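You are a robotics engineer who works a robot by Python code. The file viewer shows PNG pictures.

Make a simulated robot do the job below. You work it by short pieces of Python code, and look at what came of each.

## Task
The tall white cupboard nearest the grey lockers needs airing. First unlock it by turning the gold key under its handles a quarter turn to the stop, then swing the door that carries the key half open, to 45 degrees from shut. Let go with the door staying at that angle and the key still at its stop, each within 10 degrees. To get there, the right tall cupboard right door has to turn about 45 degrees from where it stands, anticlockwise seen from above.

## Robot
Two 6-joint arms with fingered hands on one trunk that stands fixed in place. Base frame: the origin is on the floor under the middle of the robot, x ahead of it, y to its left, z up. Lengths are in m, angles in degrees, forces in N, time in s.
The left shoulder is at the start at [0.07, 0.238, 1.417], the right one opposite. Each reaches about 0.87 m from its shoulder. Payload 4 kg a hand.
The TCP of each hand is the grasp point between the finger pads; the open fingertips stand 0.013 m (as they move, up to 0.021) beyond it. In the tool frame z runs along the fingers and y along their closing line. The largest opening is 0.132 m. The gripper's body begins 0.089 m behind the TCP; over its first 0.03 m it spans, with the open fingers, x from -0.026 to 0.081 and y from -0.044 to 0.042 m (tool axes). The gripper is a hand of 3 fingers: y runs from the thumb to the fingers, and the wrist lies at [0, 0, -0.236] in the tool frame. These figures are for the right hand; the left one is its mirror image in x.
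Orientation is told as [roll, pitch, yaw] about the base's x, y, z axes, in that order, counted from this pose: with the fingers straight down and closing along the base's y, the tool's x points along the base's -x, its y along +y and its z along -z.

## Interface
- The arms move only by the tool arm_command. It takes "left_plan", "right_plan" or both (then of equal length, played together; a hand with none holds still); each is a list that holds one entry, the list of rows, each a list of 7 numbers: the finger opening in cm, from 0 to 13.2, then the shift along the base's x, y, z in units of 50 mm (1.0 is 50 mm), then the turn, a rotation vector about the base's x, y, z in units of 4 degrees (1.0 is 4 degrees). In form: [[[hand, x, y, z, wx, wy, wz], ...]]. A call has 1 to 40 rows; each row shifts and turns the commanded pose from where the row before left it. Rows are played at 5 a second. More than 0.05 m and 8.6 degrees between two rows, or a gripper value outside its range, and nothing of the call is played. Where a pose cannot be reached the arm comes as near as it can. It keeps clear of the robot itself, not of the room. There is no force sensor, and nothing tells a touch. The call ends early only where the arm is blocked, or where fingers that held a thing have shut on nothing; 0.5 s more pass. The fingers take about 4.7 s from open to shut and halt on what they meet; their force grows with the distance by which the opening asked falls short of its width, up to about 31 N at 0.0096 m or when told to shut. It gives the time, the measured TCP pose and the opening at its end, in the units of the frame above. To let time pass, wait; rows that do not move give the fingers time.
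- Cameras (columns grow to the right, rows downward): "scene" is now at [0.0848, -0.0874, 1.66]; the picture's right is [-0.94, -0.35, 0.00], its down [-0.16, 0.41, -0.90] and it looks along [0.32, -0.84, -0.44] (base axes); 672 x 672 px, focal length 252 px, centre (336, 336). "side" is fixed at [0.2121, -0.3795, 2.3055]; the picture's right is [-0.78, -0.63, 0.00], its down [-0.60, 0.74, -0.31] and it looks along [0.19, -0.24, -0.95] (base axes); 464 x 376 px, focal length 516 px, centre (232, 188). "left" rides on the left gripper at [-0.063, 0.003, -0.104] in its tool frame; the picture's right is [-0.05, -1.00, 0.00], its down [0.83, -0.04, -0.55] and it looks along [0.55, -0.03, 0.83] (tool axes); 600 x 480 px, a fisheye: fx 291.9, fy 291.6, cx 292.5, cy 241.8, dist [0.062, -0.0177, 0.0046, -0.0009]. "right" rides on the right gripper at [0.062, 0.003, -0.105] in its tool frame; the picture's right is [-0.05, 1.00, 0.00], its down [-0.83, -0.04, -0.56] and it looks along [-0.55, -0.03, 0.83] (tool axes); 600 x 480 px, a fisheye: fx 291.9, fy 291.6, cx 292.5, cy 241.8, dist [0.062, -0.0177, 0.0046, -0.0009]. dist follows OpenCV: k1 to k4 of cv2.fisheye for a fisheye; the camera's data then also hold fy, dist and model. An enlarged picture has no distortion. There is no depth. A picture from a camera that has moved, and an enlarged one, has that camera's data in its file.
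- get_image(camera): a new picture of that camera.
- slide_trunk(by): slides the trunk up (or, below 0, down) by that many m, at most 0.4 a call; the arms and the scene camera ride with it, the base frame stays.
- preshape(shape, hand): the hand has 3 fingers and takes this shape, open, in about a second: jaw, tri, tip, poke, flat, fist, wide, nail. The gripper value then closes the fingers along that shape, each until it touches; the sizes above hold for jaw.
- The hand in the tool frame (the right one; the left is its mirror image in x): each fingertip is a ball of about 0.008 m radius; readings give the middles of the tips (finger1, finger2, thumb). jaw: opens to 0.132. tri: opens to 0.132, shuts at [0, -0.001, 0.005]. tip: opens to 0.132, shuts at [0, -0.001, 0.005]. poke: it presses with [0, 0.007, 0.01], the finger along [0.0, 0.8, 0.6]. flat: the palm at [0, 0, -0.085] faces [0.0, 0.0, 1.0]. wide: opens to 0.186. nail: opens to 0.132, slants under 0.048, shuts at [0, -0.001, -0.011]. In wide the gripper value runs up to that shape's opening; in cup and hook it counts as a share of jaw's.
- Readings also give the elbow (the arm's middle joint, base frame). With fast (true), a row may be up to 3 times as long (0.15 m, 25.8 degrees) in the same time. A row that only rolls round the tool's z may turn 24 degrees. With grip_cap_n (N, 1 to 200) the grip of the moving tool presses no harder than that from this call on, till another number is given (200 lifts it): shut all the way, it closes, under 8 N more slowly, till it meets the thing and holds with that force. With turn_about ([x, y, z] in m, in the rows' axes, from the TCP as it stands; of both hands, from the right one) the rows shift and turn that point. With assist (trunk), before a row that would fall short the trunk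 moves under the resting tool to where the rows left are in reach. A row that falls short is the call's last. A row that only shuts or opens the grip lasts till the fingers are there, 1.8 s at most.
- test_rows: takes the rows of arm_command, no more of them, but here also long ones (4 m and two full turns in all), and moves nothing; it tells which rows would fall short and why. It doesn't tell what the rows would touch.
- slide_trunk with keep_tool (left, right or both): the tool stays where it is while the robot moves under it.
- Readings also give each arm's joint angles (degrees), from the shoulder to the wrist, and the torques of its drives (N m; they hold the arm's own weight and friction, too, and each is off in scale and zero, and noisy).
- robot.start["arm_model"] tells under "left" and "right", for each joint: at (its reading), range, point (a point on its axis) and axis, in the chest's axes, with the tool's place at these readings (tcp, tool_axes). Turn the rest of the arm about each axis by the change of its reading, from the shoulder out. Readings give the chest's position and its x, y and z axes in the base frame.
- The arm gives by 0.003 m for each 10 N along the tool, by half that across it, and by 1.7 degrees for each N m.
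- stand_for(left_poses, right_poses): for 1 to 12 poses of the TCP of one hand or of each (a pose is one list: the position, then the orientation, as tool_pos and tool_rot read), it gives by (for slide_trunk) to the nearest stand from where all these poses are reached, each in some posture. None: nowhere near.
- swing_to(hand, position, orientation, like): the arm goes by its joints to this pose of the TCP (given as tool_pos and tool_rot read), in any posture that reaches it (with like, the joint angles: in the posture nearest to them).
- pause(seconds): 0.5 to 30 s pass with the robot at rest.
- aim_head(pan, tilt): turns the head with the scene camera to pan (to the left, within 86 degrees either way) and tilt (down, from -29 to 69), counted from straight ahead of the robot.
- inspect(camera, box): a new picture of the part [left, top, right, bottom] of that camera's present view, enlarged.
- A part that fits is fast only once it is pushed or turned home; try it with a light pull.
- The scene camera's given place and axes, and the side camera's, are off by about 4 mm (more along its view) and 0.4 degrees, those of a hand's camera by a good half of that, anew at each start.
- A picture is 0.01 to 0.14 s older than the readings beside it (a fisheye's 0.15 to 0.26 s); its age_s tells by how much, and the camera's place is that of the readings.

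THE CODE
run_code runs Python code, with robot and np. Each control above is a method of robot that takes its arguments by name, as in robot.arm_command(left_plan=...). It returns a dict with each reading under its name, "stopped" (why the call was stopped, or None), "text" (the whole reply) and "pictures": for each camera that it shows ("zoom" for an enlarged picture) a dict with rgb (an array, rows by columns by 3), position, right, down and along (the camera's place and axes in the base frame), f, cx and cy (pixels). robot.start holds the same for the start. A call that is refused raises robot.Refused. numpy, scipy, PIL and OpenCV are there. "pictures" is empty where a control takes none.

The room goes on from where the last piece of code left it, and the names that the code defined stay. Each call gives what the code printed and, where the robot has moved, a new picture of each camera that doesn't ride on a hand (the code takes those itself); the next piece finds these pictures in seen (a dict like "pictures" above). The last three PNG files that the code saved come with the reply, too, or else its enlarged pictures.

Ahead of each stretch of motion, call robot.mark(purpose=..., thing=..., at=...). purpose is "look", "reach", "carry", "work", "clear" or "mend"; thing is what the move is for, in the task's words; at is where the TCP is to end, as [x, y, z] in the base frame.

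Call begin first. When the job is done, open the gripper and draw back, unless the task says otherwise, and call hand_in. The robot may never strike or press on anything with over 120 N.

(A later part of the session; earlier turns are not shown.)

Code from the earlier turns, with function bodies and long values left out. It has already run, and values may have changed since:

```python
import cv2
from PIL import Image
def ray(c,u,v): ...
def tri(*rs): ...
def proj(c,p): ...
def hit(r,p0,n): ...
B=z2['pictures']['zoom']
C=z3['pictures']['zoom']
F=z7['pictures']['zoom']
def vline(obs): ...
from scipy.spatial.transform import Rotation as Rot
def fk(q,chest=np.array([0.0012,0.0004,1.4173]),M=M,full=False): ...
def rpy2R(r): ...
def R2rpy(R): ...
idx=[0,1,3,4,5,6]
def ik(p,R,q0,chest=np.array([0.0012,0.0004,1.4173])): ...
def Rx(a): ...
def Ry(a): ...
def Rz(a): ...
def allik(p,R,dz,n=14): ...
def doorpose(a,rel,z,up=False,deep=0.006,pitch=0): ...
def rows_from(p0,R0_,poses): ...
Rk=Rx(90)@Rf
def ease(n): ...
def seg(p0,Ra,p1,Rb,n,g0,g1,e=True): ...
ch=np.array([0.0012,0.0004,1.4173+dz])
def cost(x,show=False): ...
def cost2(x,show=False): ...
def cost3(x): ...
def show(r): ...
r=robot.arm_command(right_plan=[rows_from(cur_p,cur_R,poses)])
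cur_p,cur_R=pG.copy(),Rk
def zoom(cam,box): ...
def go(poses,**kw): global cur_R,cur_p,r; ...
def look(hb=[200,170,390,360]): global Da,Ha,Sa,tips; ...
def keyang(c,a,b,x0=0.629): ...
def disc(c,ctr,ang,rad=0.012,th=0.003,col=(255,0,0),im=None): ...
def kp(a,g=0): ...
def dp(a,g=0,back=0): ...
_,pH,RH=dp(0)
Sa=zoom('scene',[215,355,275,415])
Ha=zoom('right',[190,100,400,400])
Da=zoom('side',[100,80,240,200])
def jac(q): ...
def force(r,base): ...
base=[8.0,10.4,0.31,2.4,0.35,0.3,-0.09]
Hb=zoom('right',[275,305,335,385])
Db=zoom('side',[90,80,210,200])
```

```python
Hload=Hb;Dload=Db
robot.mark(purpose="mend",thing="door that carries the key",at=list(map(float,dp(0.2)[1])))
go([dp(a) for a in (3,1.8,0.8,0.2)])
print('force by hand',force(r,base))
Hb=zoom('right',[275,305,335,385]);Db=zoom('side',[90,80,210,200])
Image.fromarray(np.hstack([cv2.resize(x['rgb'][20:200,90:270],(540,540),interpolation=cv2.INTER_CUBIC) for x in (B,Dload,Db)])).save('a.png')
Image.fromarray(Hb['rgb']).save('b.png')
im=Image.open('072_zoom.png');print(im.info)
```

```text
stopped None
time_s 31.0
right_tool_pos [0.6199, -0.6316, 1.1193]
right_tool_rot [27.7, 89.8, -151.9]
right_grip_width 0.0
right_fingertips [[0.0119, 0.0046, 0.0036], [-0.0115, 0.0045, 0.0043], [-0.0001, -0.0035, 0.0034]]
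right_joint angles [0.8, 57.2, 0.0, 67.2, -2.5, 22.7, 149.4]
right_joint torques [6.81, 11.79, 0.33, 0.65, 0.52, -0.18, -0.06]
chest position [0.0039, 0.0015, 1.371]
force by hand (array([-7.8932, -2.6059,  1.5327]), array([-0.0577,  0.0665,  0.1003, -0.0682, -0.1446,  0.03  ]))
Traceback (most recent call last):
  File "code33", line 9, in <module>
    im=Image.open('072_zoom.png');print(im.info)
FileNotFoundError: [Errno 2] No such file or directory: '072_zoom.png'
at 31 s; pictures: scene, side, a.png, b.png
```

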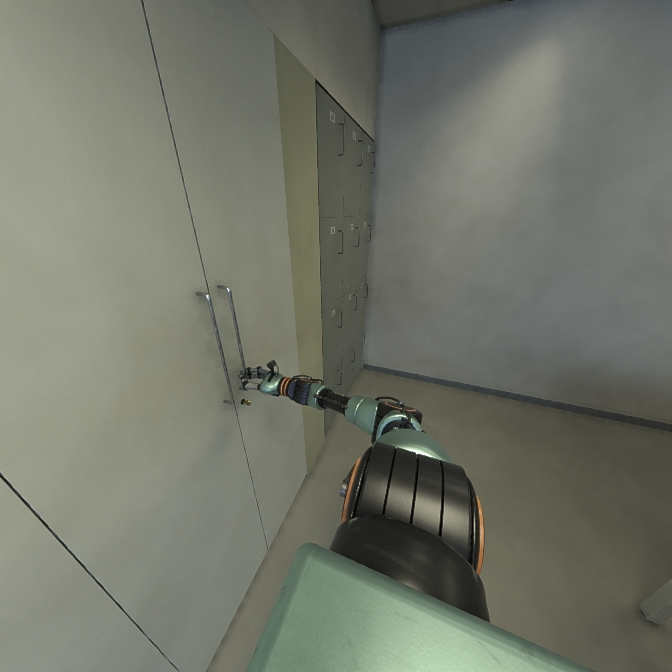

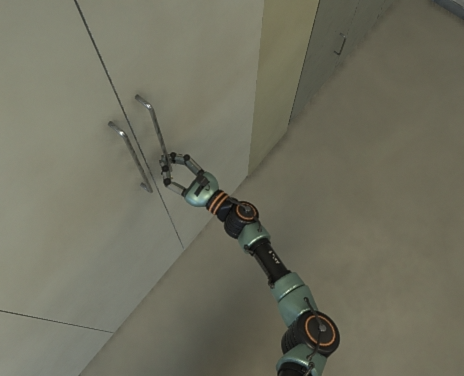

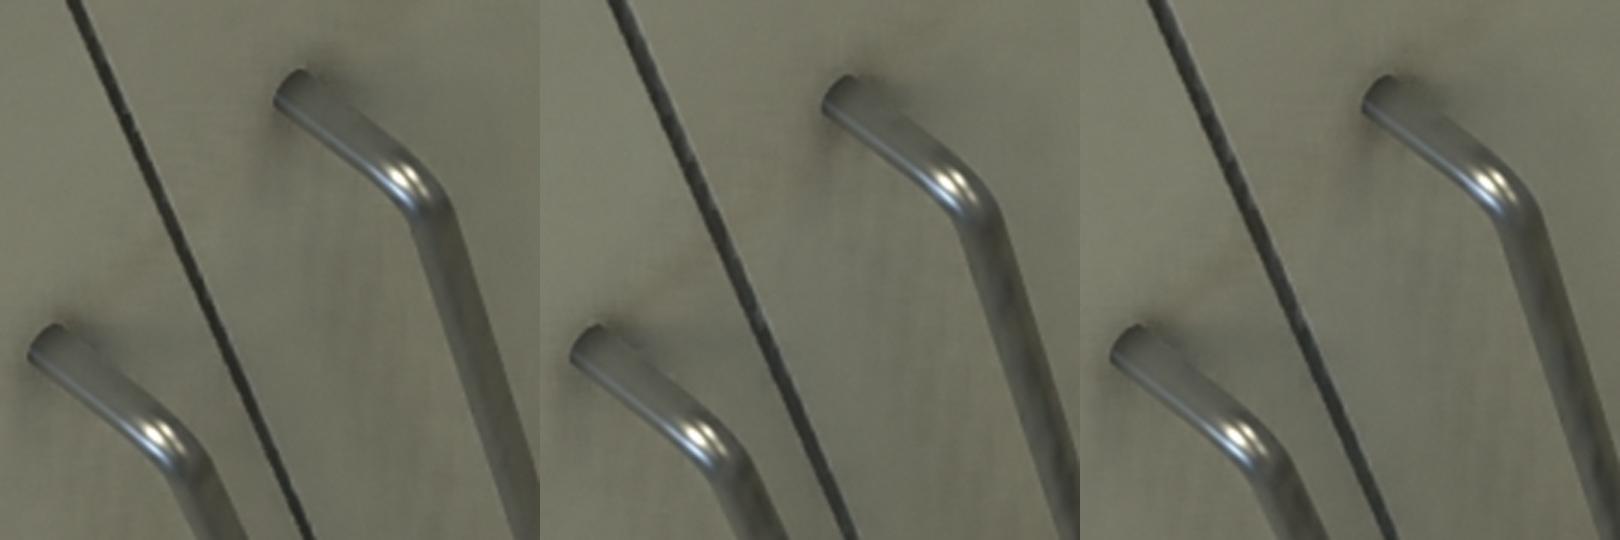

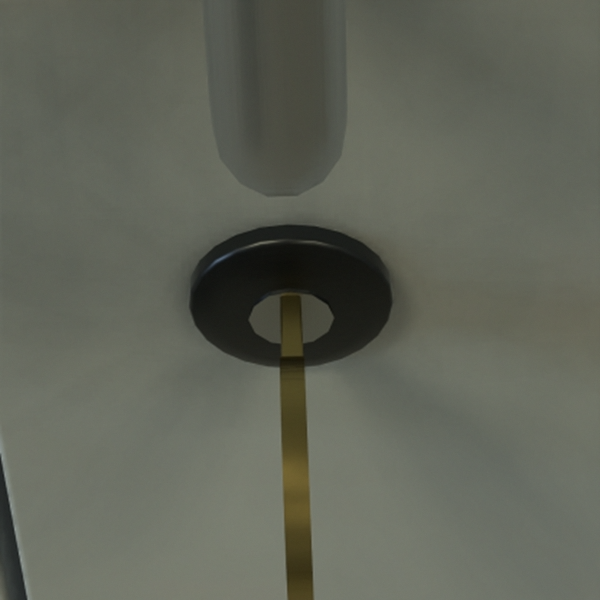

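```python
Hb=zoom('right',[270,325,340,395]);Sb=zoom('scene',[226,382,266,422])
def goldmask(c):
    x=cv2.GaussianBlur(c['rgb'].astype(np.float32),(0,0),1)
    return ((x[...,0]-x[...,2])/(x[...,0]+x[...,2]+1)>0.22)&(x[...,0]>28)
m=goldmask(Hb)
for v in range(200,580,30):
    u=np.where(m[v])[0]
    if len(u): print(v,u.min(),u.max(),(u.min()+u.max())/2)
print(Hb['position'],Hb['f'])
Hc=zoom('right',[200,20,400,420])
Image.fromarray(Hb['rgb']).save('a.png');Image.fromarray(Sb['rgb']).save('b.png');Image.fromarray(Hc['rgb']).save('c.png')
```

```text
200 276 298 287.0
230 276 300 288.0
260 277 301 289.0
290 277 302 289.5
320 278 303 290.5
350 278 305 291.5
380 279 306 292.5
410 281 307 294.0
440 282 308 295.0
470 283 309 296.0
500 284 310 297.0
[ 0.5165 -0.6343  1.1829] 2128.3
at 31 s; pictures: a.png, b.png, c.png
```

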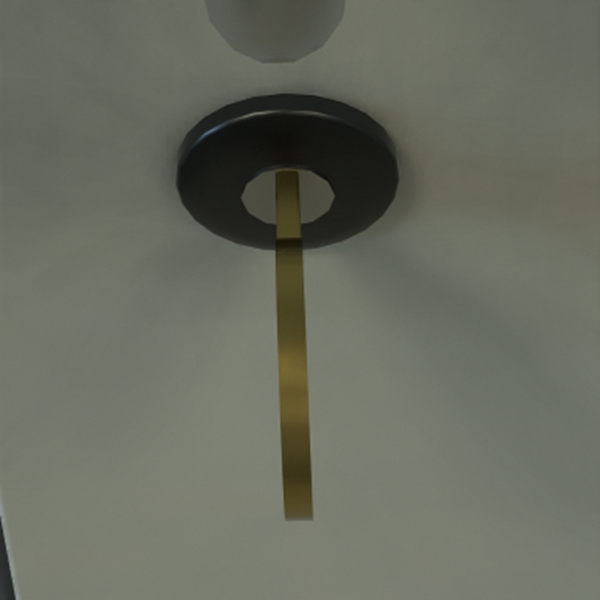

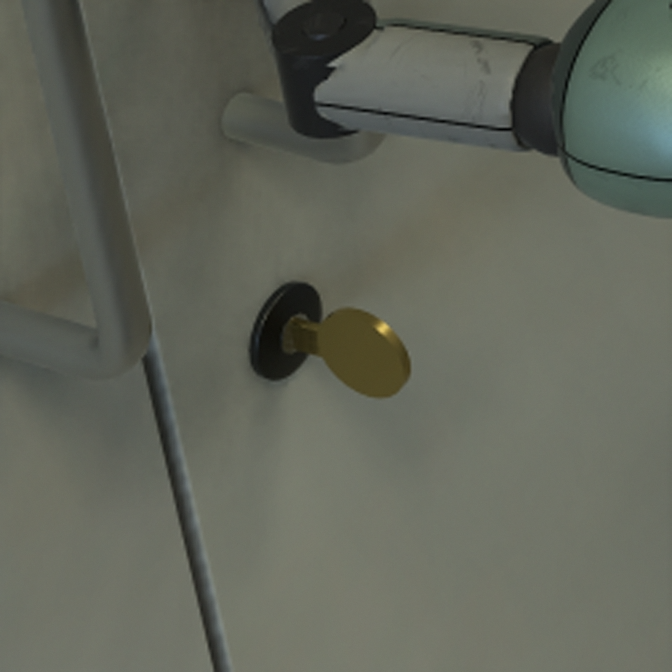

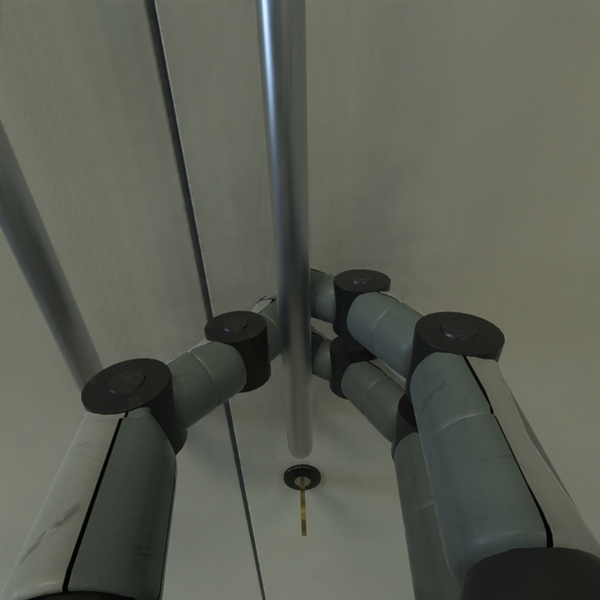

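```python
def reg(a,b,box):
    l,t,rr,bb=box
    x=cv2.GaussianBlur(cv2.cvtColor(a['rgb'],cv2.COLOR_RGB2GRAY).astype(np.float32),(0,0),1)[t:bb,l:rr]
    y=cv2.GaussianBlur(cv2.cvtColor(b['rgb'],cv2.COLOR_RGB2GRAY).astype(np.float32),(0,0),1)[t:bb,l:rr]
    W=np.eye(2,3,dtype=np.float32)
    cc,W=cv2.findTransformECC(x,y,W,cv2.MOTION_TRANSLATION,(3,200,1e-7),None,5)
    return W[:,2].round(2),round(cc,3)
for n,x in (('load',Dload),('now',Db)):
    print(n,'left',reg(B,x,(90,120,160,200)),'right',reg(B,x,(170,30,260,120)))
F2=zoom('side',[180,0,320,200]);print('lockers',reg(F,F2,(375,50,430,115)))
C2=zoom('side',[140,150,190,200]);print('left bottom',reg(C,C2,(30,230,150,340)))
T1=zoom('scene',[100,0,340,140]);T2=zoom('scene',[240,440,340,580]);T3=zoom('right',[235,300,325,400])
```

```text
load left (array([0.7 , 0.58], dtype=float32), 0.995) right (array([2.58, 1.76], dtype=float32), 0.991)
now left (array([0.69, 0.57], dtype=float32), 0.996) right (array([2.48, 1.76], dtype=float32), 0.914)
lockers (array([-0.  , -0.07], dtype=float32), 0.99)
left bottom (array([0.84, 0.54], dtype=float32), 0.98)
at 31 s; pictures: 099_zoom.png, 100_zoom.png, 101_zoom.png
```

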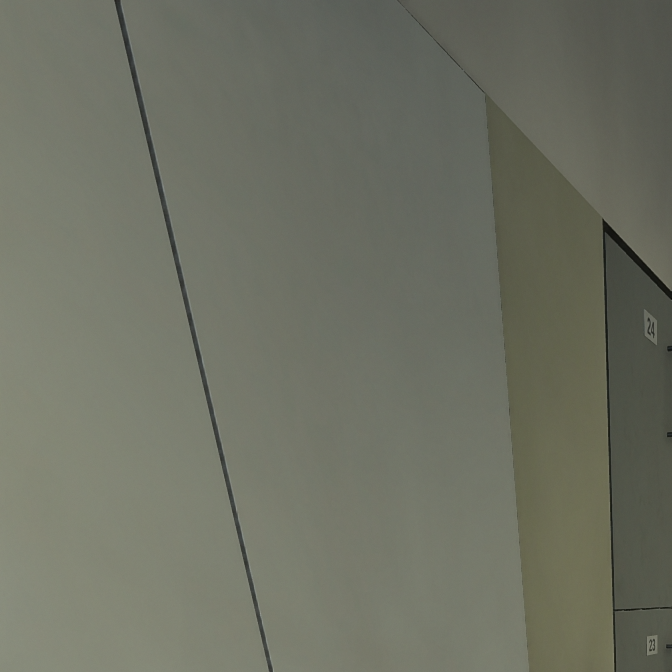

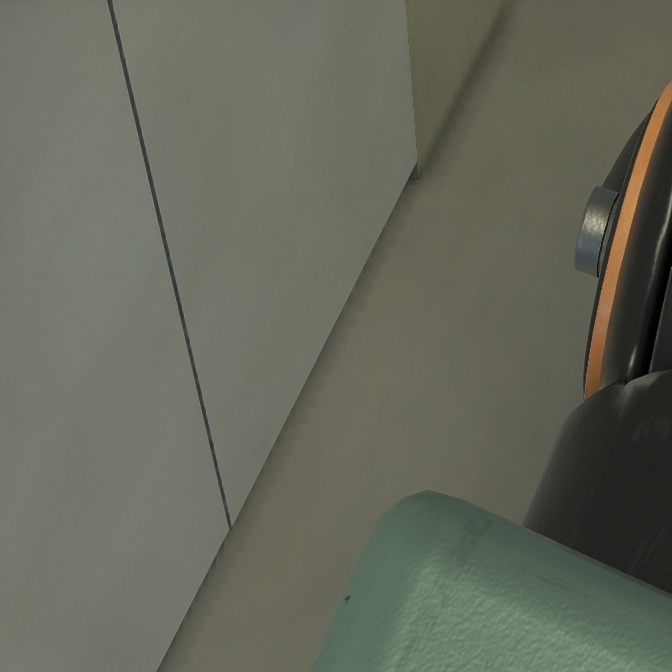

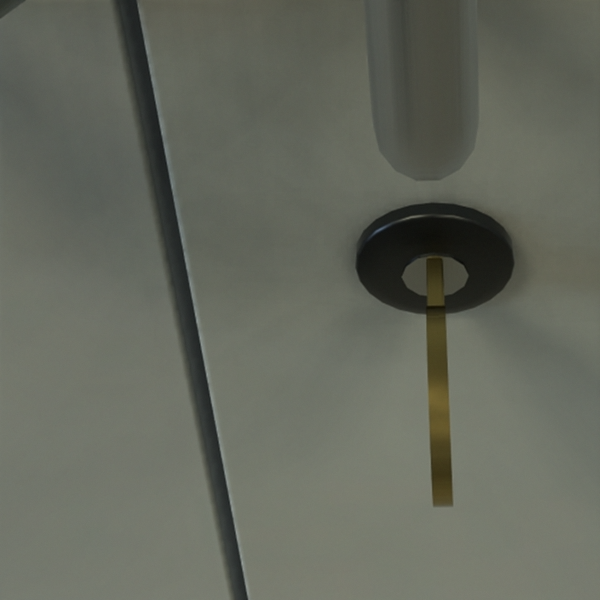

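```python
import os
print(os.getcwd(),sorted(os.listdir('.')))
print(robot.get_image(camera='side')['text'])
```

```text
/workdir/runs/start0 ['.link', '.mark', '.new', '.shown', 'a.png', 'b.png', 'c.png', 'now.json', 'pics', 'printed.txt', 'r.png', 'z4.png', 'z5.png']
taken
at 31 s; pictures: none, as the robot has not moved
```

```python
print(sorted(os.listdir('pics')))
def ld(n): 
    im=Image.open('pics/'+n);return {'rgb':np.array(im.convert('RGB')),'info':im.info}
print(ld('072_zoom.png')['info'])
ref=ld('025_zoom.png')
now=zoom('side',[145,155,207,205])
for n in ('030','035','040','054','059','064','074','now'):
    x=now if n=='now' else ld(n+'_zoom.png')
    try: print(n,'left',reg(ref,x,(0,200,70,300)),'right',reg(ref,x,(95,30,175,90)))
    except Exception as e: print(n,'err',reg(ref,x,(0,200,70,300)))
```

```text
['000_left.json', '000_left.png', '000_right.json', '000_right.png', '000_scene.json', '000_scene.png', '000_side.json', '000_side.png', '001_scene.json', '001_scene.png', '001_side.json', '001_side.png', '002_zoom.json', '002_zoom.png', '003_zoom.json', '003_zoom.png', '004_zoom.json', '004_zoom.png', '005_zoom.json', '005_zoom.png', '006_zoom.json', '006_zoom.png', '007_zoom.json', '007_zoom.png', '008_zoom.json', '008_zoom.png', '009_zoom.json', '009_zoom.png', '011_scene.json', '011_scene.png', '011_side.json', '011_side.png', '013_scene.json', '013_scene.png', '013_side.json', '013_side.png', '017_right.json', '017_right.png', '018_scene.json', '018_scene.png', '018_side.json', '018_side.png', '019_zoom.json', '019_zoom.png', '020_zoom.json', '020_zoom.png', '021_zoom.json', '021_zoom.png', '023_zoom.json', '023_zoom.png', '024_zoom.json', '024_zoom.png', '025_zoom.json', '025_zoom.png', '026_scene.json', '026_scene.png', '026_side.json', '026_side.png',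 '028_zoom.json', '028_zoom.png', '029_zoom.json', '029_zoom.png', '030_zoom.json', '030_zoom.png', '031_scene.json', '031_scene.png', '031_side.json', '031_side.png', '033_zoom.json', '033_zoom.png', '034_zoom.json', '034_zoom.png', '035_zoom.json', '035_zoom.png', '036_scene.json', '036_scene.png', '036_side.json', '036_side.png', '038_zoom.json', '038_zoom.png', '039_zoom.json', '039_zoom.png', '040_zoom.json', '040_zoom.png', '041_scene.json', '041_scene.png', '041_side.json', '041_side.png', '042_right.json', '042_right.png', '044_zoom.json', '044_zoom.png', '045_zoom.json', '045_zoom.png', '046_zoom.json', '046_zoom.png', '047_scene.json', '047_scene.png', '047_side.json', '047_side.png', '048_zoom.json', '048_zoom.png', '049_zoom.json', '049_zoom.png', '050_right.json', '050_right.png', '052_zoom.json', '052_zoom.png', '053_zoom.json', '053_zoom.png', '054_zoom.json', '054_zoom.png', '055_scene.json', '055_scene.png', '055_side.json', '055_side.png', '057_zoom.json', '057_zoom.png', '058_zoom.json', '058_zoom.png', '059_zoom.json', '059_zoom.png', '060_scene.json', '060_scene.png', '060_side.json', '060_side.png', '062_zoom.json', '062_zoom.png', '063_zoom.json', '063_zoom.png', '064_zoom.json', '064_zoom.png', '065_scene.json', '065_scene.png', '065_side.json', '065_side.png', '067_scene.json', '067_scene.png', '067_side.json', '067_side.png', '070_scene.json', '070_scene.png', '070_side.json', '070_side.png', '072_zoom.json', '072_zoom.png', '073_zoom.json', '073_zoom.png', '074_zoom.json', '074_zoom.png', '075_scene.json', '075_scene.png', '075_side.json', '075_side.png', '077_zoom.json', '077_zoom.png', '078_zoom.json', '078_zoom.png', '079_zoom.json', '079_zoom.png', '080_scene.json', '080_scene.png', '080_side.json', '080_side.png', '082_zoom.json', '082_zoom.png',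 '084_zoom.json', '084_zoom.png', '085_zoom.json', '085_zoom.png', '086_scene.json', '086_scene.png', '086_side.json', '086_side.png', '087_zoom.json', '087_zoom.png', '088_zoom.json', '088_zoom.png', '089_zoom.json', '089_zoom.png', '091_zoom.json', '091_zoom.png', '092_zoom.json', '092_zoom.png', '093_scene.json', '093_scene.png', '093_side.json', '093_side.png', '094_zoom.json', '094_zoom.png', '095_zoom.json', '095_zoom.png', '096_zoom.json', '096_zoom.png', '097_zoom.json', '097_zoom.png', '098_zoom.json', '098_zoom.png', '099_zoom.json', '099_zoom.png', '100_zoom.json', '100_zoom.png', '101_zoom.json', '101_zoom.png', '102_side.json', '102_side.png']
{}
030 left (array([0.05, 0.07], dtype=float32), 0.995) right (array([0.35, 0.04], dtype=float32), 0.97)
035 left (array([0.03, 0.05], dtype=float32), 0.994) right (array([1.38, 0.4 ], dtype=float32), 0.976)
040 left (array([0.05, 0.07], dtype=float32), 0.995) right (array([-0.67,  0.1 ], dtype=float32), 0.973)
054 left (array([0.08, 0.02], dtype=float32), 0.997) right (array([0.98, 0.8 ], dtype=float32), 0.991)
059 left (array([0.09, 0.07], dtype=float32), 0.986) right (array([1.81, 0.91], dtype=float32), 0.97)
064 left (array([ 0.13, -0.02], dtype=float32), 0.985) right (array([0.98, 1.  ], dtype=float32), 0.944)
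074 left (array([ 0.39, -0.09], dtype=float32), 0.933) right (array([-0.35,  0.07], dtype=float32), 0.849)
now left (array([0.75, 0.87], dtype=float32), 0.97) right (array([ -8.42, -10.71], dtype=float32), 0.453)
at 31 s; pictures: 103_zoom.png
```

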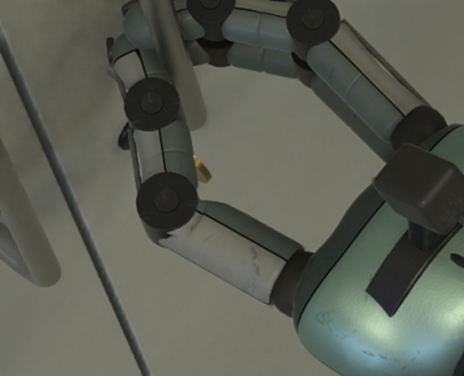

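```python
s0=ld('000_side.png')
for n in ('001','018','031','047','055','060','065','075','080','086','093','102'):
    x=ld(n+'_side.png')
    print(n,'left',reg(s0,x,(100,113,130,145)),'right',reg(s0,x,(130,86,162,118)),'locker',reg(s0,x,(328,28,352,60)))
ims=[]
for box in ([225,0,285,80],[235,80,295,160],[235,160,295,240],[245,270,305,350],[255,350,315,430]):
    z=zoom('right',box)['rgb'].astype(float)
    ims.append(cv2.resize((255*(z/160).clip(0,1)**0.6).astype(np.uint8),(400,400)))
Image.fromarray(np.hstack(ims)).save('a.png')
Image.fromarray(robot.get_image(camera='right')['pictures']['right']['rgb']).save('b.png')
a=ld('017_right.png')['rgb'][90:220,180:400];b=ld('042_right.png')['rgb'][60:190,200:420]
Image.fromarray(np.hstack([cv2.resize((255*(x/160.).clip(0,1)**0.6).astype(np.uint8),(880,520),interpolation=cv2.INTER_CUBIC) for x in (a,b)])).save('c.png')
```

```text
001 left (array([-0.  ,  0.01], dtype=float32), 1.0) right (array([ 0.01, -0.  ], dtype=float32), 1.0) locker (array([-0.03,  0.  ], dtype=float32), 0.999)
018 left (array([-0.01,  0.02], dtype=float32), 0.996) right (array([0.01, 0.05], dtype=float32), 0.994) locker (array([ 0.  , -0.01], dtype=float32), 0.989)
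031 left (array([-0.06, -0.01], dtype=float32), 0.995) right (array([0.02, 0.06], dtype=float32), 0.994) locker (array([-0.02, -0.  ], dtype=float32), 0.997)
047 left (array([-0.04, -0.03], dtype=float32), 0.995) right (array([0.25, 0.08], dtype=float32), 0.88) locker (array([-0.04, -0.03], dtype=float32), 0.986)
055 left (array([-0.05, -0.  ], dtype=float32), 0.994) right (array([0.2, 0.1], dtype=float32), 0.928) locker (array([-0.01, -0.04], dtype=float32), 0.986)
060 left (array([-0.03, -0.02], dtype=float32), 0.994) right (array([0.27, 0.08], dtype=float32), 0.881) locker (array([-0.02, -0.05], dtype=float32), 0.986)
065 left (array([-0.03, -0.03], dtype=float32), 0.995) right (array([0.26, 0.06], dtype=float32), 0.881) locker (array([-0.02, -0.09], dtype=float32), 0.945)
075 left (array([-0.04, -0.02], dtype=float32), 0.995) right (array([0.21, 0.14], dtype=float32), 0.883) locker (array([-0.01, -0.06], dtype=float32), 0.976)
080 left (array([-0.01,  0.02], dtype=float32), 0.997) right (array([0.22, 0.11], dtype=float32), 0.919) locker (array([-0.01, -0.06], dtype=float32), 0.976)
086 left (array([0.17, 0.  ], dtype=float32), 0.973) right (array([1.01, 0.66], dtype=float32), 0.969) locker (array([-0.03, -0.06], dtype=float32), 0.987)
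093 left (array([ 0.17, -0.03], dtype=float32), 0.967) right (array([0.88, 0.57], dtype=float32), 0.967) locker (array([ 0.01, -0.01], dtype=float32), 0.993)
102 left (array([ 0.18, -0.02], dtype=float32), 0.975) right (array([0.88, 0.56], dtype=float32), 0.966) locker (array([-0.05, -0.04], dtype=float32), 0.971)
at 31 s; pictures: a.png, b.png, c.png
```

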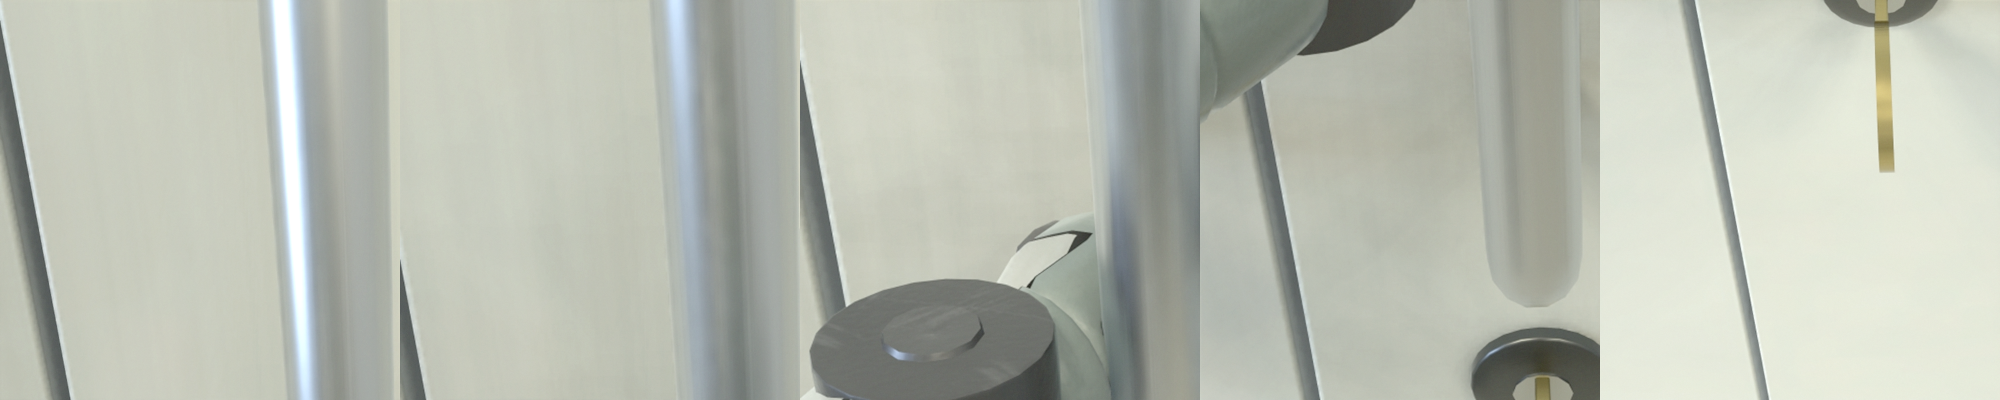

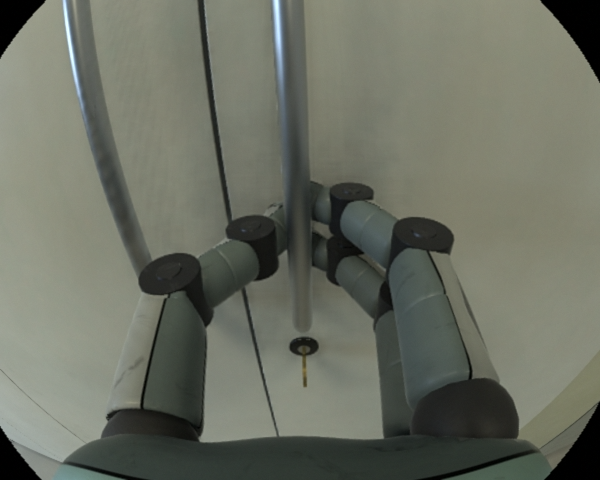

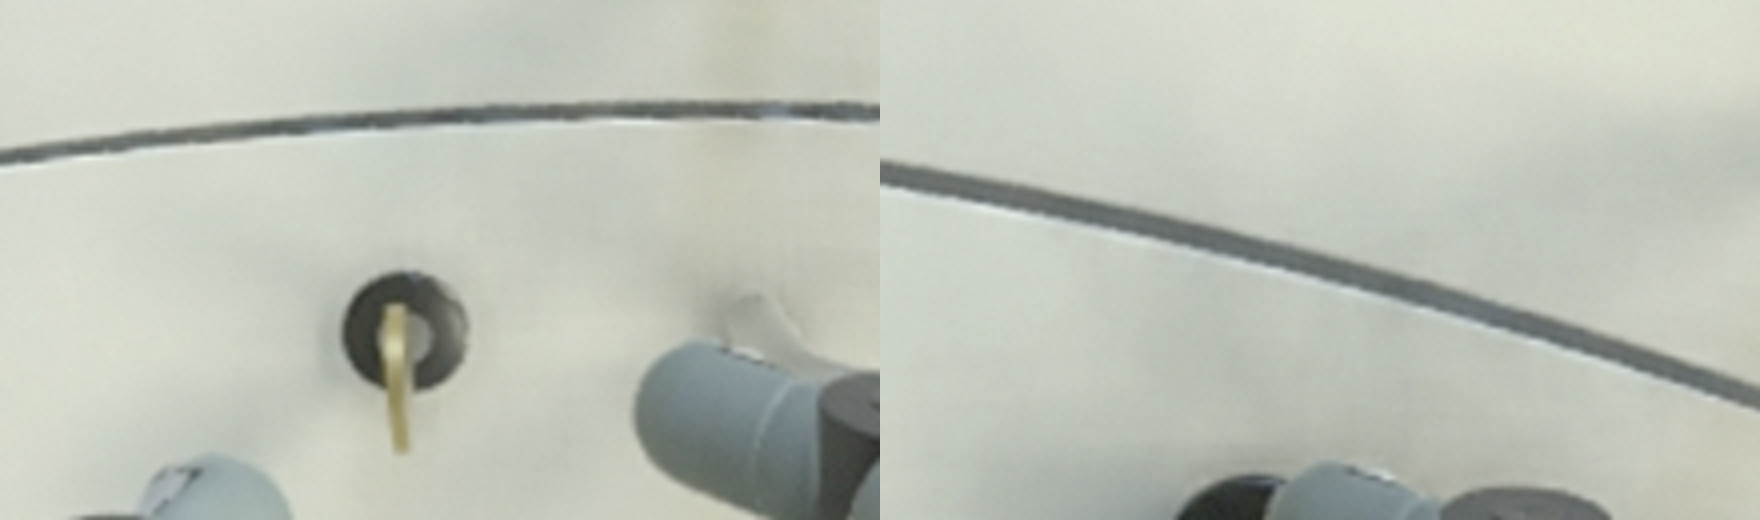

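```python
Dn=zoom('side',[90,80,210,200])
for n,x in (('load',Dload),('now',Db),('now2',Dn)):
    print(n,'left',reg(B,x,(88,120,135,165)),reg(B,x,(120,150,162,195)),reg(B,x,(190,315,240,362)),'right',reg(B,x,(172,34,215,75)),reg(B,x,(205,62,250,105)))
print(reg(C,C2,(30,235,100,300)),reg(C,C2,(85,280,150,335)))
Image.fromarray(np.hstack([cv2.resize(x['rgb'][225:345,25:165],(700,600),interpolation=cv2.INTER_CUBIC) for x in (C,C2)])).save('a.png')
d=(Dn['rgb'].astype(float)/Dn['rgb'].mean()-B['rgb'].astype(float)/B['rgb'].mean()).mean(2)
Image.fromarray(cv2.resize((128+d*400).clip(0,255).astype(np.uint8),None,fx=2,fy=2)).save('b.png')
sn=robot.get_image(camera='side')['pictures']['side']
d=(sn['rgb'].astype(float)/sn['rgb'][:100,:100].mean()-s0['rgb'].astype(float)/s0['rgb'][:100,:100].mean()).mean(2)
Image.fromarray(cv2.resize((128+d*600).clip(0,255).astype(np.uint8),None,fx=2,fy=2)).save('c.png')
```

```text
load left (array([0.82, 0.34], dtype=float32), 0.9) (array([0.7 , 0.62], dtype=float32), 0.997) (array([0.6 , 0.27], dtype=float32), 0.873) right (array([2.36, 1.82], dtype=float32), 0.898) (array([2.56, 1.73], dtype=float32), 0.994)
now left (array([0.8 , 0.32], dtype=float32), 0.883) (array([0.72, 0.63], dtype=float32), 0.997) (array([0.55, 0.24], dtype=float32), 0.879) right (array([2.29, 1.81], dtype=float32), 0.914) (array([2.49, 1.75], dtype=float32), 0.927)
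now2 left (array([0.8 , 0.34], dtype=float32), 0.884) (array([0.7 , 0.62], dtype=float32), 0.997) (array([0.59, 0.26], dtype=float32), 0.879) right (array([2.29, 1.82], dtype=float32), 0.914) (array([2.48, 1.75], dtype=float32), 0.928)
(array([1.31, 0.56], dtype=float32), 0.808) (array([1.04, 0.94], dtype=float32), 0.997)
at 31 s; pictures: a.png, b.png, c.png
```

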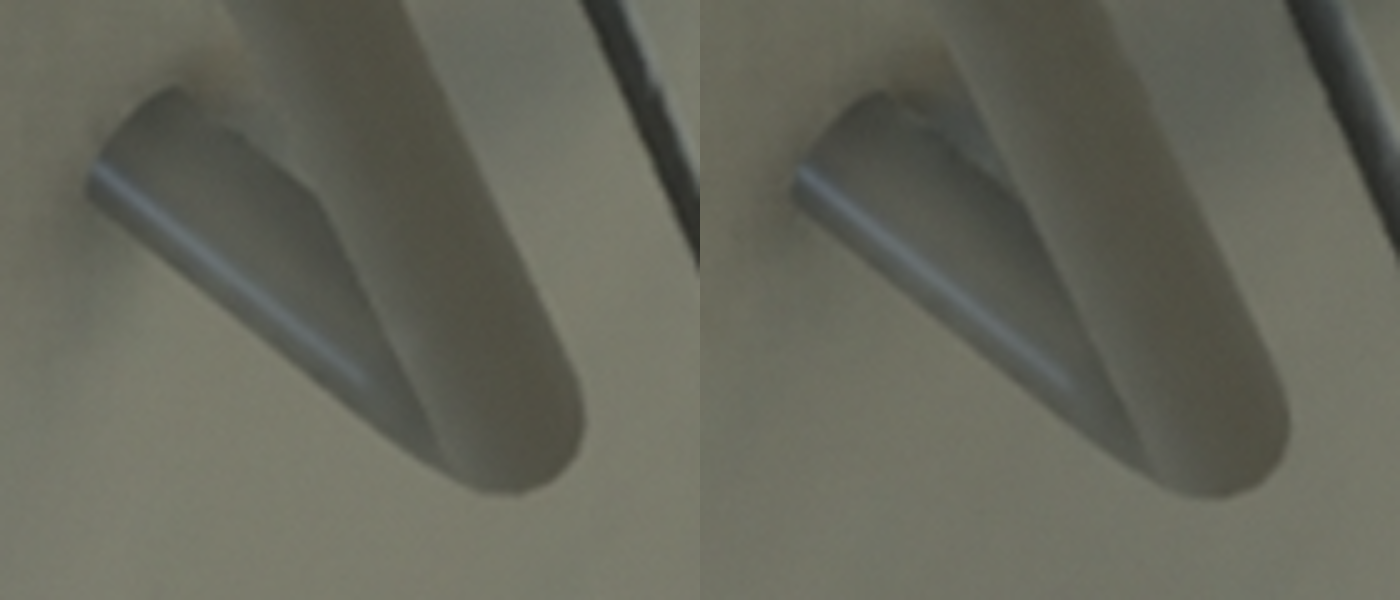

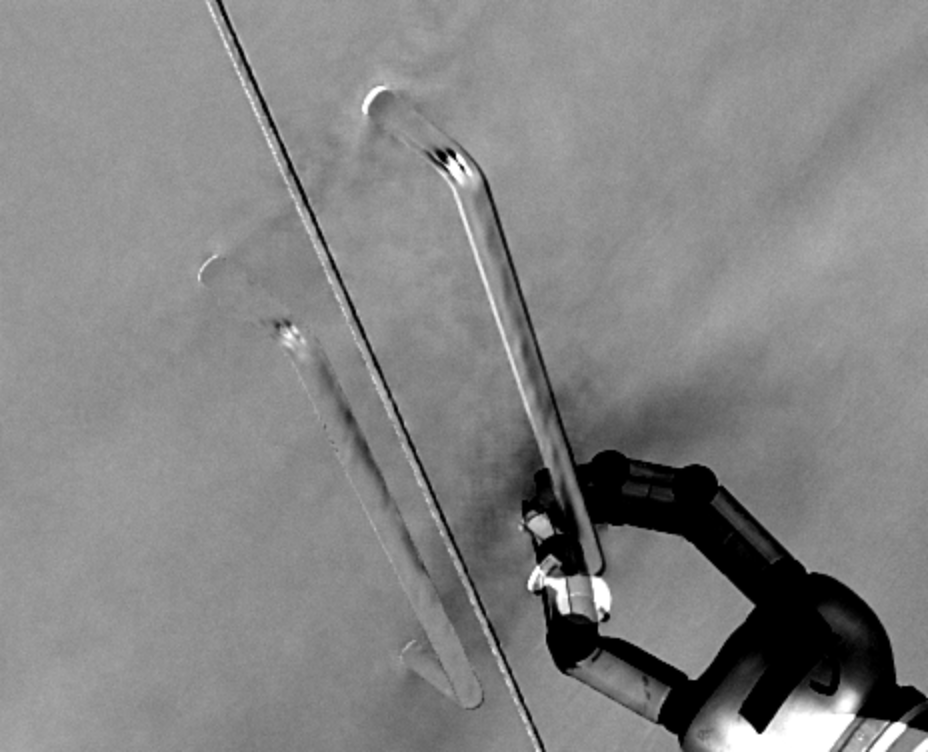

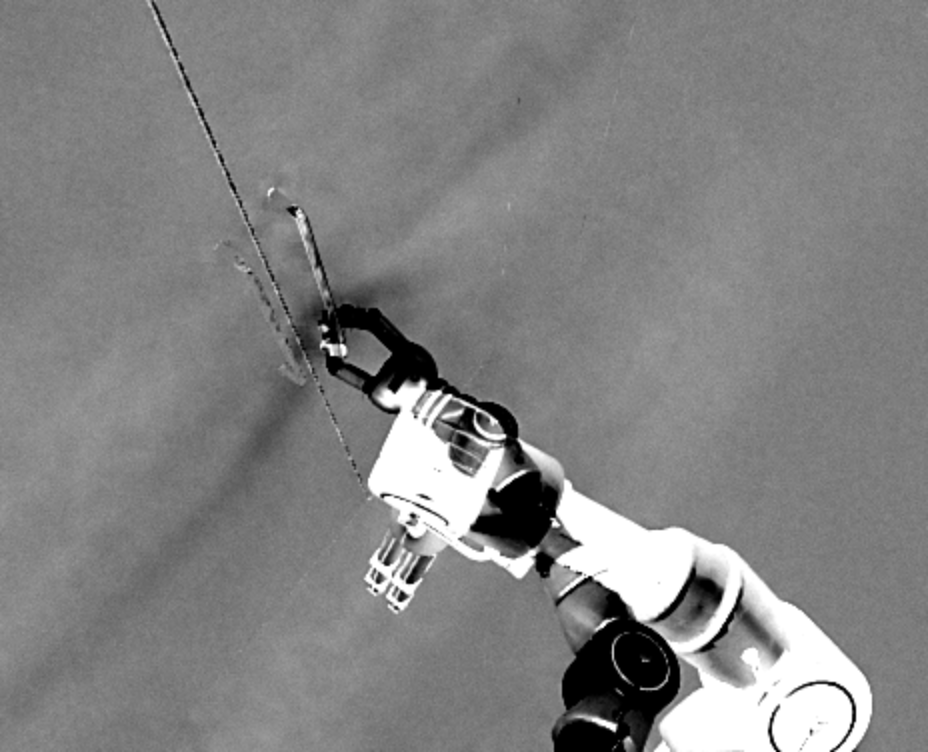

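```python
def enh(x,size,mx=160,g=0.6): return cv2.resize((255*(x/float(mx)).clip(0,1)**g).astype(np.uint8),size,interpolation=cv2.INTER_CUBIC)
c0=robot.start['pictures']['right']
pk2=hit(ray(c0,562.5,235.5),[0.63,0,0],[1,0,0]);print(pk2)
ims=[]
for a in (None,0,90):
    im=enh(c0['rgb'][222:252,546:576],(510,510))
    if a is not None:
        P=np.array([(proj(c0,pk2+Rx(a)@np.array([0.0115*np.cos(t),0.0115*np.sin(t),0]))-[546,222])*17 for t in np.linspace(0,6.3,50)])
        cv2.polylines(im,[P.round().astype(np.int32)],True,(255,0,0),1)
    ims.append(im)
Image.fromarray(np.hstack(ims)).save('a.png')
Image.fromarray(enh(ld('050_right.png')['rgb'][40:220,120:480],(1440,720),120,0.7)).save('b.png')
```

```text
[0.63   0.2715 1.0026]
at 31 s; pictures: a.png, b.png
```

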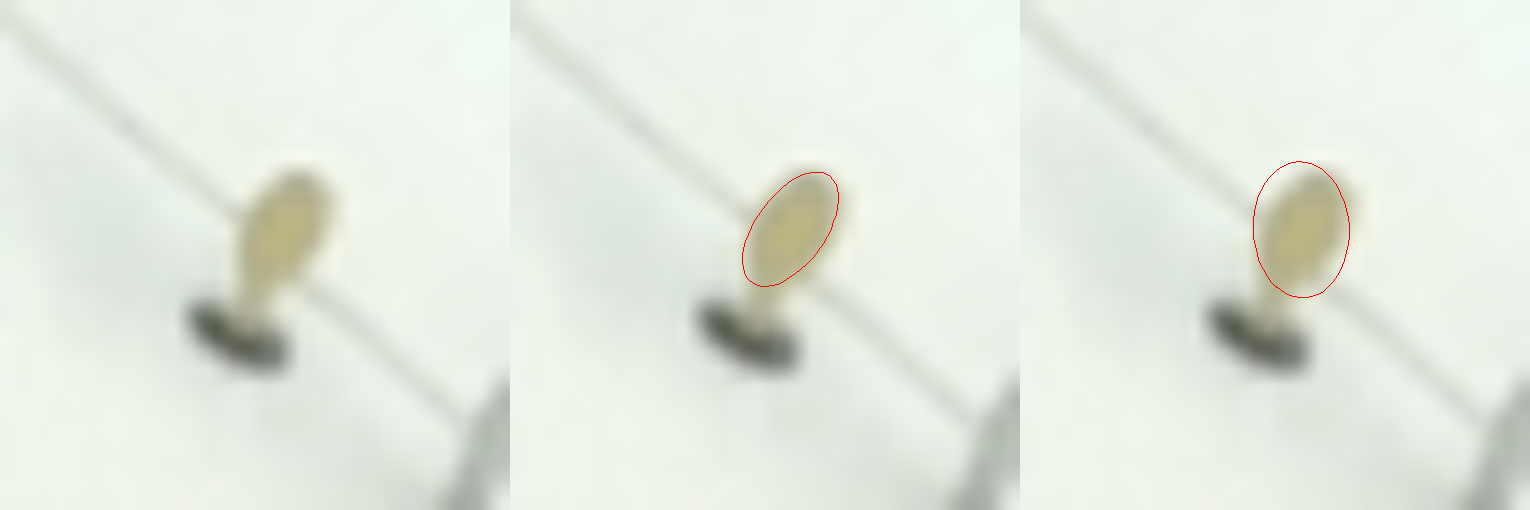

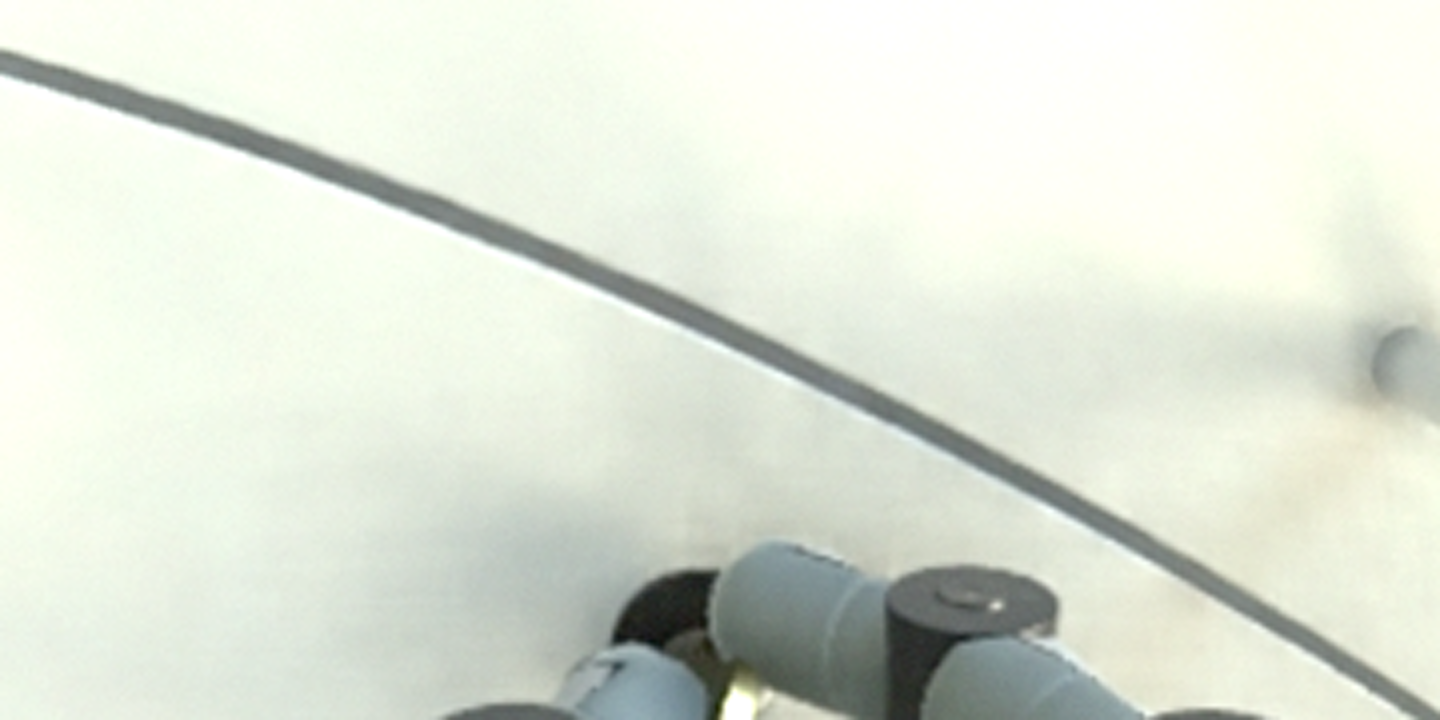

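```python
print(hit(ray(T3,175,260),[0.650,0,0],[1,0,0]),hit(ray(T3,435,272),[0.647,0,0],[1,0,0]))
pK=np.array([0.6228,-0.6353,0.9992]);off=np.array([0.0,0,0])
robot.mark(purpose="mend",thing="gold key",at=list(map(float,pK)))
poses=[(3.6,cur_p,cur_R)]
p0=cur_p.copy()
for t,a in zip((0.06,0.2,0.4,0.6,0.78,0.9,0.97,1,1),(90,90,90,90,88,80,70,60,53)):
    poses.append((3.6,p0+(pK-p0)*t,Rx(a)@Rk))
# keep each row's turn within the limit
poses=poses[:5]+[(3.6,p0+(pK-p0)*t,Rx(a)@Rk) for t,a in ((0.76,88),(0.87,82),(0.94,74),(0.98,66),(1,58),(1,53))]
go(poses)
P=robot.get_image(camera='right')['pictures']['right'];print(P['position'])
u=proj(P,[0.665,-0.598,1.0]);print(u)
Hq=zoom('right',[int(u[0])-60,int(u[1])-60,int(u[0])+60,int(u[1])+60])
Image.fromarray(P['rgb']).save('a.png');Image.fromarray(enh(Hq['rgb'],(900,900),140,0.55)).save('b.png')
```

```text
[ 0.65   -0.5964  0.9969] [ 0.647  -0.6333  0.9968]
stopped None
time_s 34.8
right_tool_pos [0.6229, -0.6339, 0.9991]
right_tool_rot [89.6, 52.6, -90.5]
right_grip_width 0.0349
right_fingertips [[0.0122, 0.026, 0.0054], [-0.0118, 0.0262, 0.005], [0.0002, -0.0262, 0.0039]]
right_joint angles [19.1, 41.1, 0.0, 32.9, -18.2, 43.8, 105.5]
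right_joint torques [10.92, 8.8, 0.36, 3.83, 0.53, 0.37, -0.08]
chest position [0.0017, 0.0, 1.3723]
[ 0.5186 -0.5979  1.0508]
[237.0659 150.8764]
at 35 s; pictures: scene, side, a.png, b.png
```

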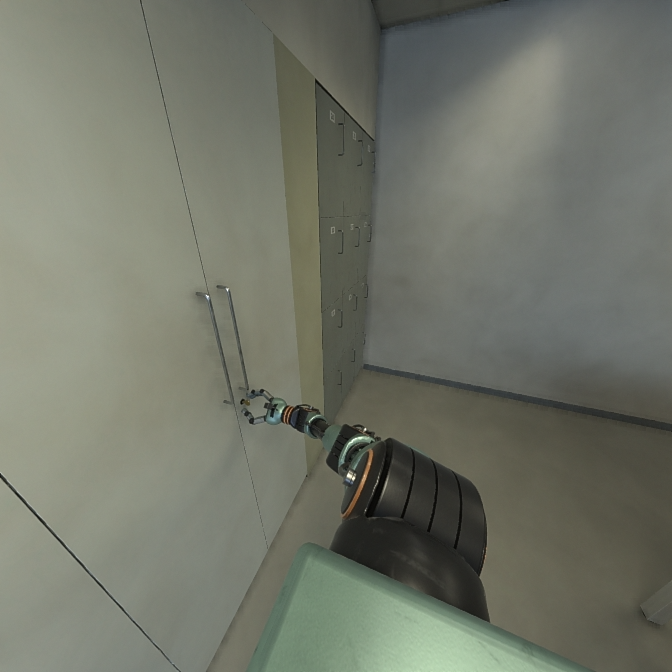

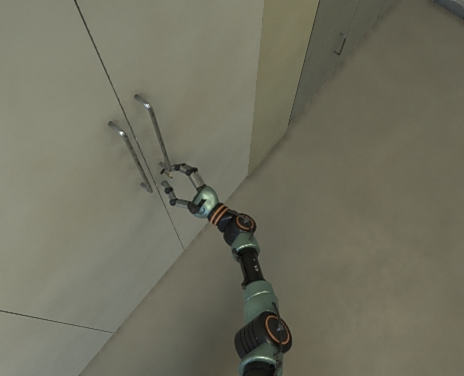

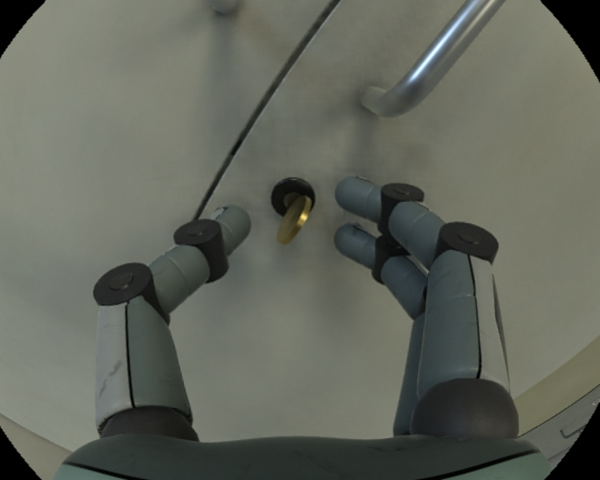

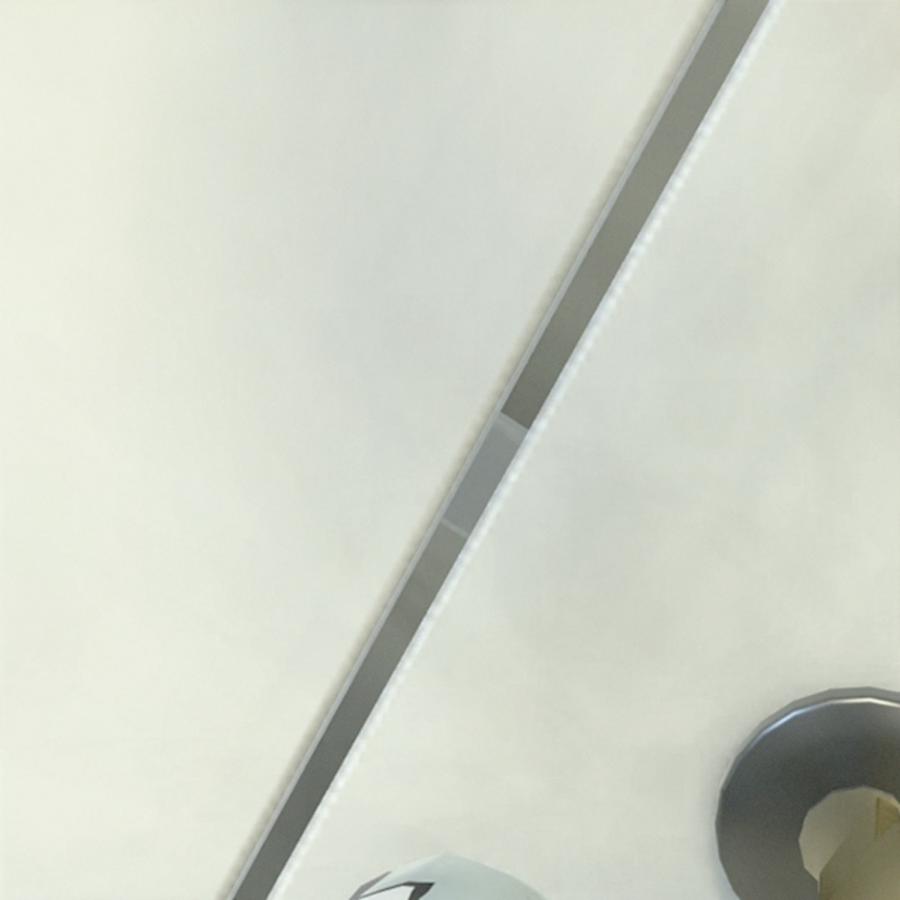

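```python
for uv in ((513,420),(508,435),(452,530)):
    print(hit(ray(Hq,uv[0]/1.5,uv[1]/1.5),[0.670,0,0],[1,0,0]))
off=np.array([-0.001,0,0])
robot.mark(purpose="mend",thing="gold key",at=list(map(float,pK)))
go([kp(58,3.2),kp(66,2.8),kp(74,2.4),kp(82,1.9),kp(88,1.4),kp(90,1.2),kp(90,0)],grip_cap_n=200)
go([kp(a) for a in (87,81,74,67,60,55,53)])
P=robot.get_image(camera='right')['pictures']['right'];print(P['position'])
Hq2=zoom('right',[165,100,335,270])
Image.fromarray(P['rgb']).save('a.png');Image.fromarray(enh(Hq2['rgb'],(900,900),140,0.55)).save('b.png')
```

```text
[ 0.67   -0.5968  1.005 ]
[ 0.67   -0.597   1.0037]
[ 0.67   -0.5969  0.9946]
stopped None
time_s 36.9
right_tool_pos [0.6231, -0.6341, 0.9992]
right_tool_rot [-1.6, 89.7, 178.5]
right_grip_width 0.009
right_fingertips [[0.0125, 0.0066, 0.0022], [-0.0119, 0.0073, 0.0019], [-0.0004, -0.006, 0.0004]]
right_joint angles [19.5, 41.0, 0.0, 32.2, -18.6, 44.2, 142.9]
right_joint torques [10.34, 9.73, 0.38, 3.63, 0.75, 0.09, -0.12]
chest position [0.0029, 0.0003, 1.3704]
stopped None
time_s 38.8
right_tool_pos [0.6239, -0.6355, 0.9989]
right_tool_rot [90.1, 52.9, -90.3]
right_grip_width 0.0083
right_fingertips [[0.0113, 0.0072, 0.0029], [-0.0118, 0.0076, 0.0029], [-0.0004, -0.006, 0.0004]]
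right_joint angles [19.5, 40.9, 0.0, 32.2, -17.6, 44.1, 105.0]
right_joint torques [11.33, 9.91, 0.4, 4.23, 0.69, 0.45, -0.07]
chest position [0.0033, -0.0002, 1.3704]
[ 0.5186 -0.597   1.0497]
at 39 s; pictures: scene, side, a.png, b.png
```

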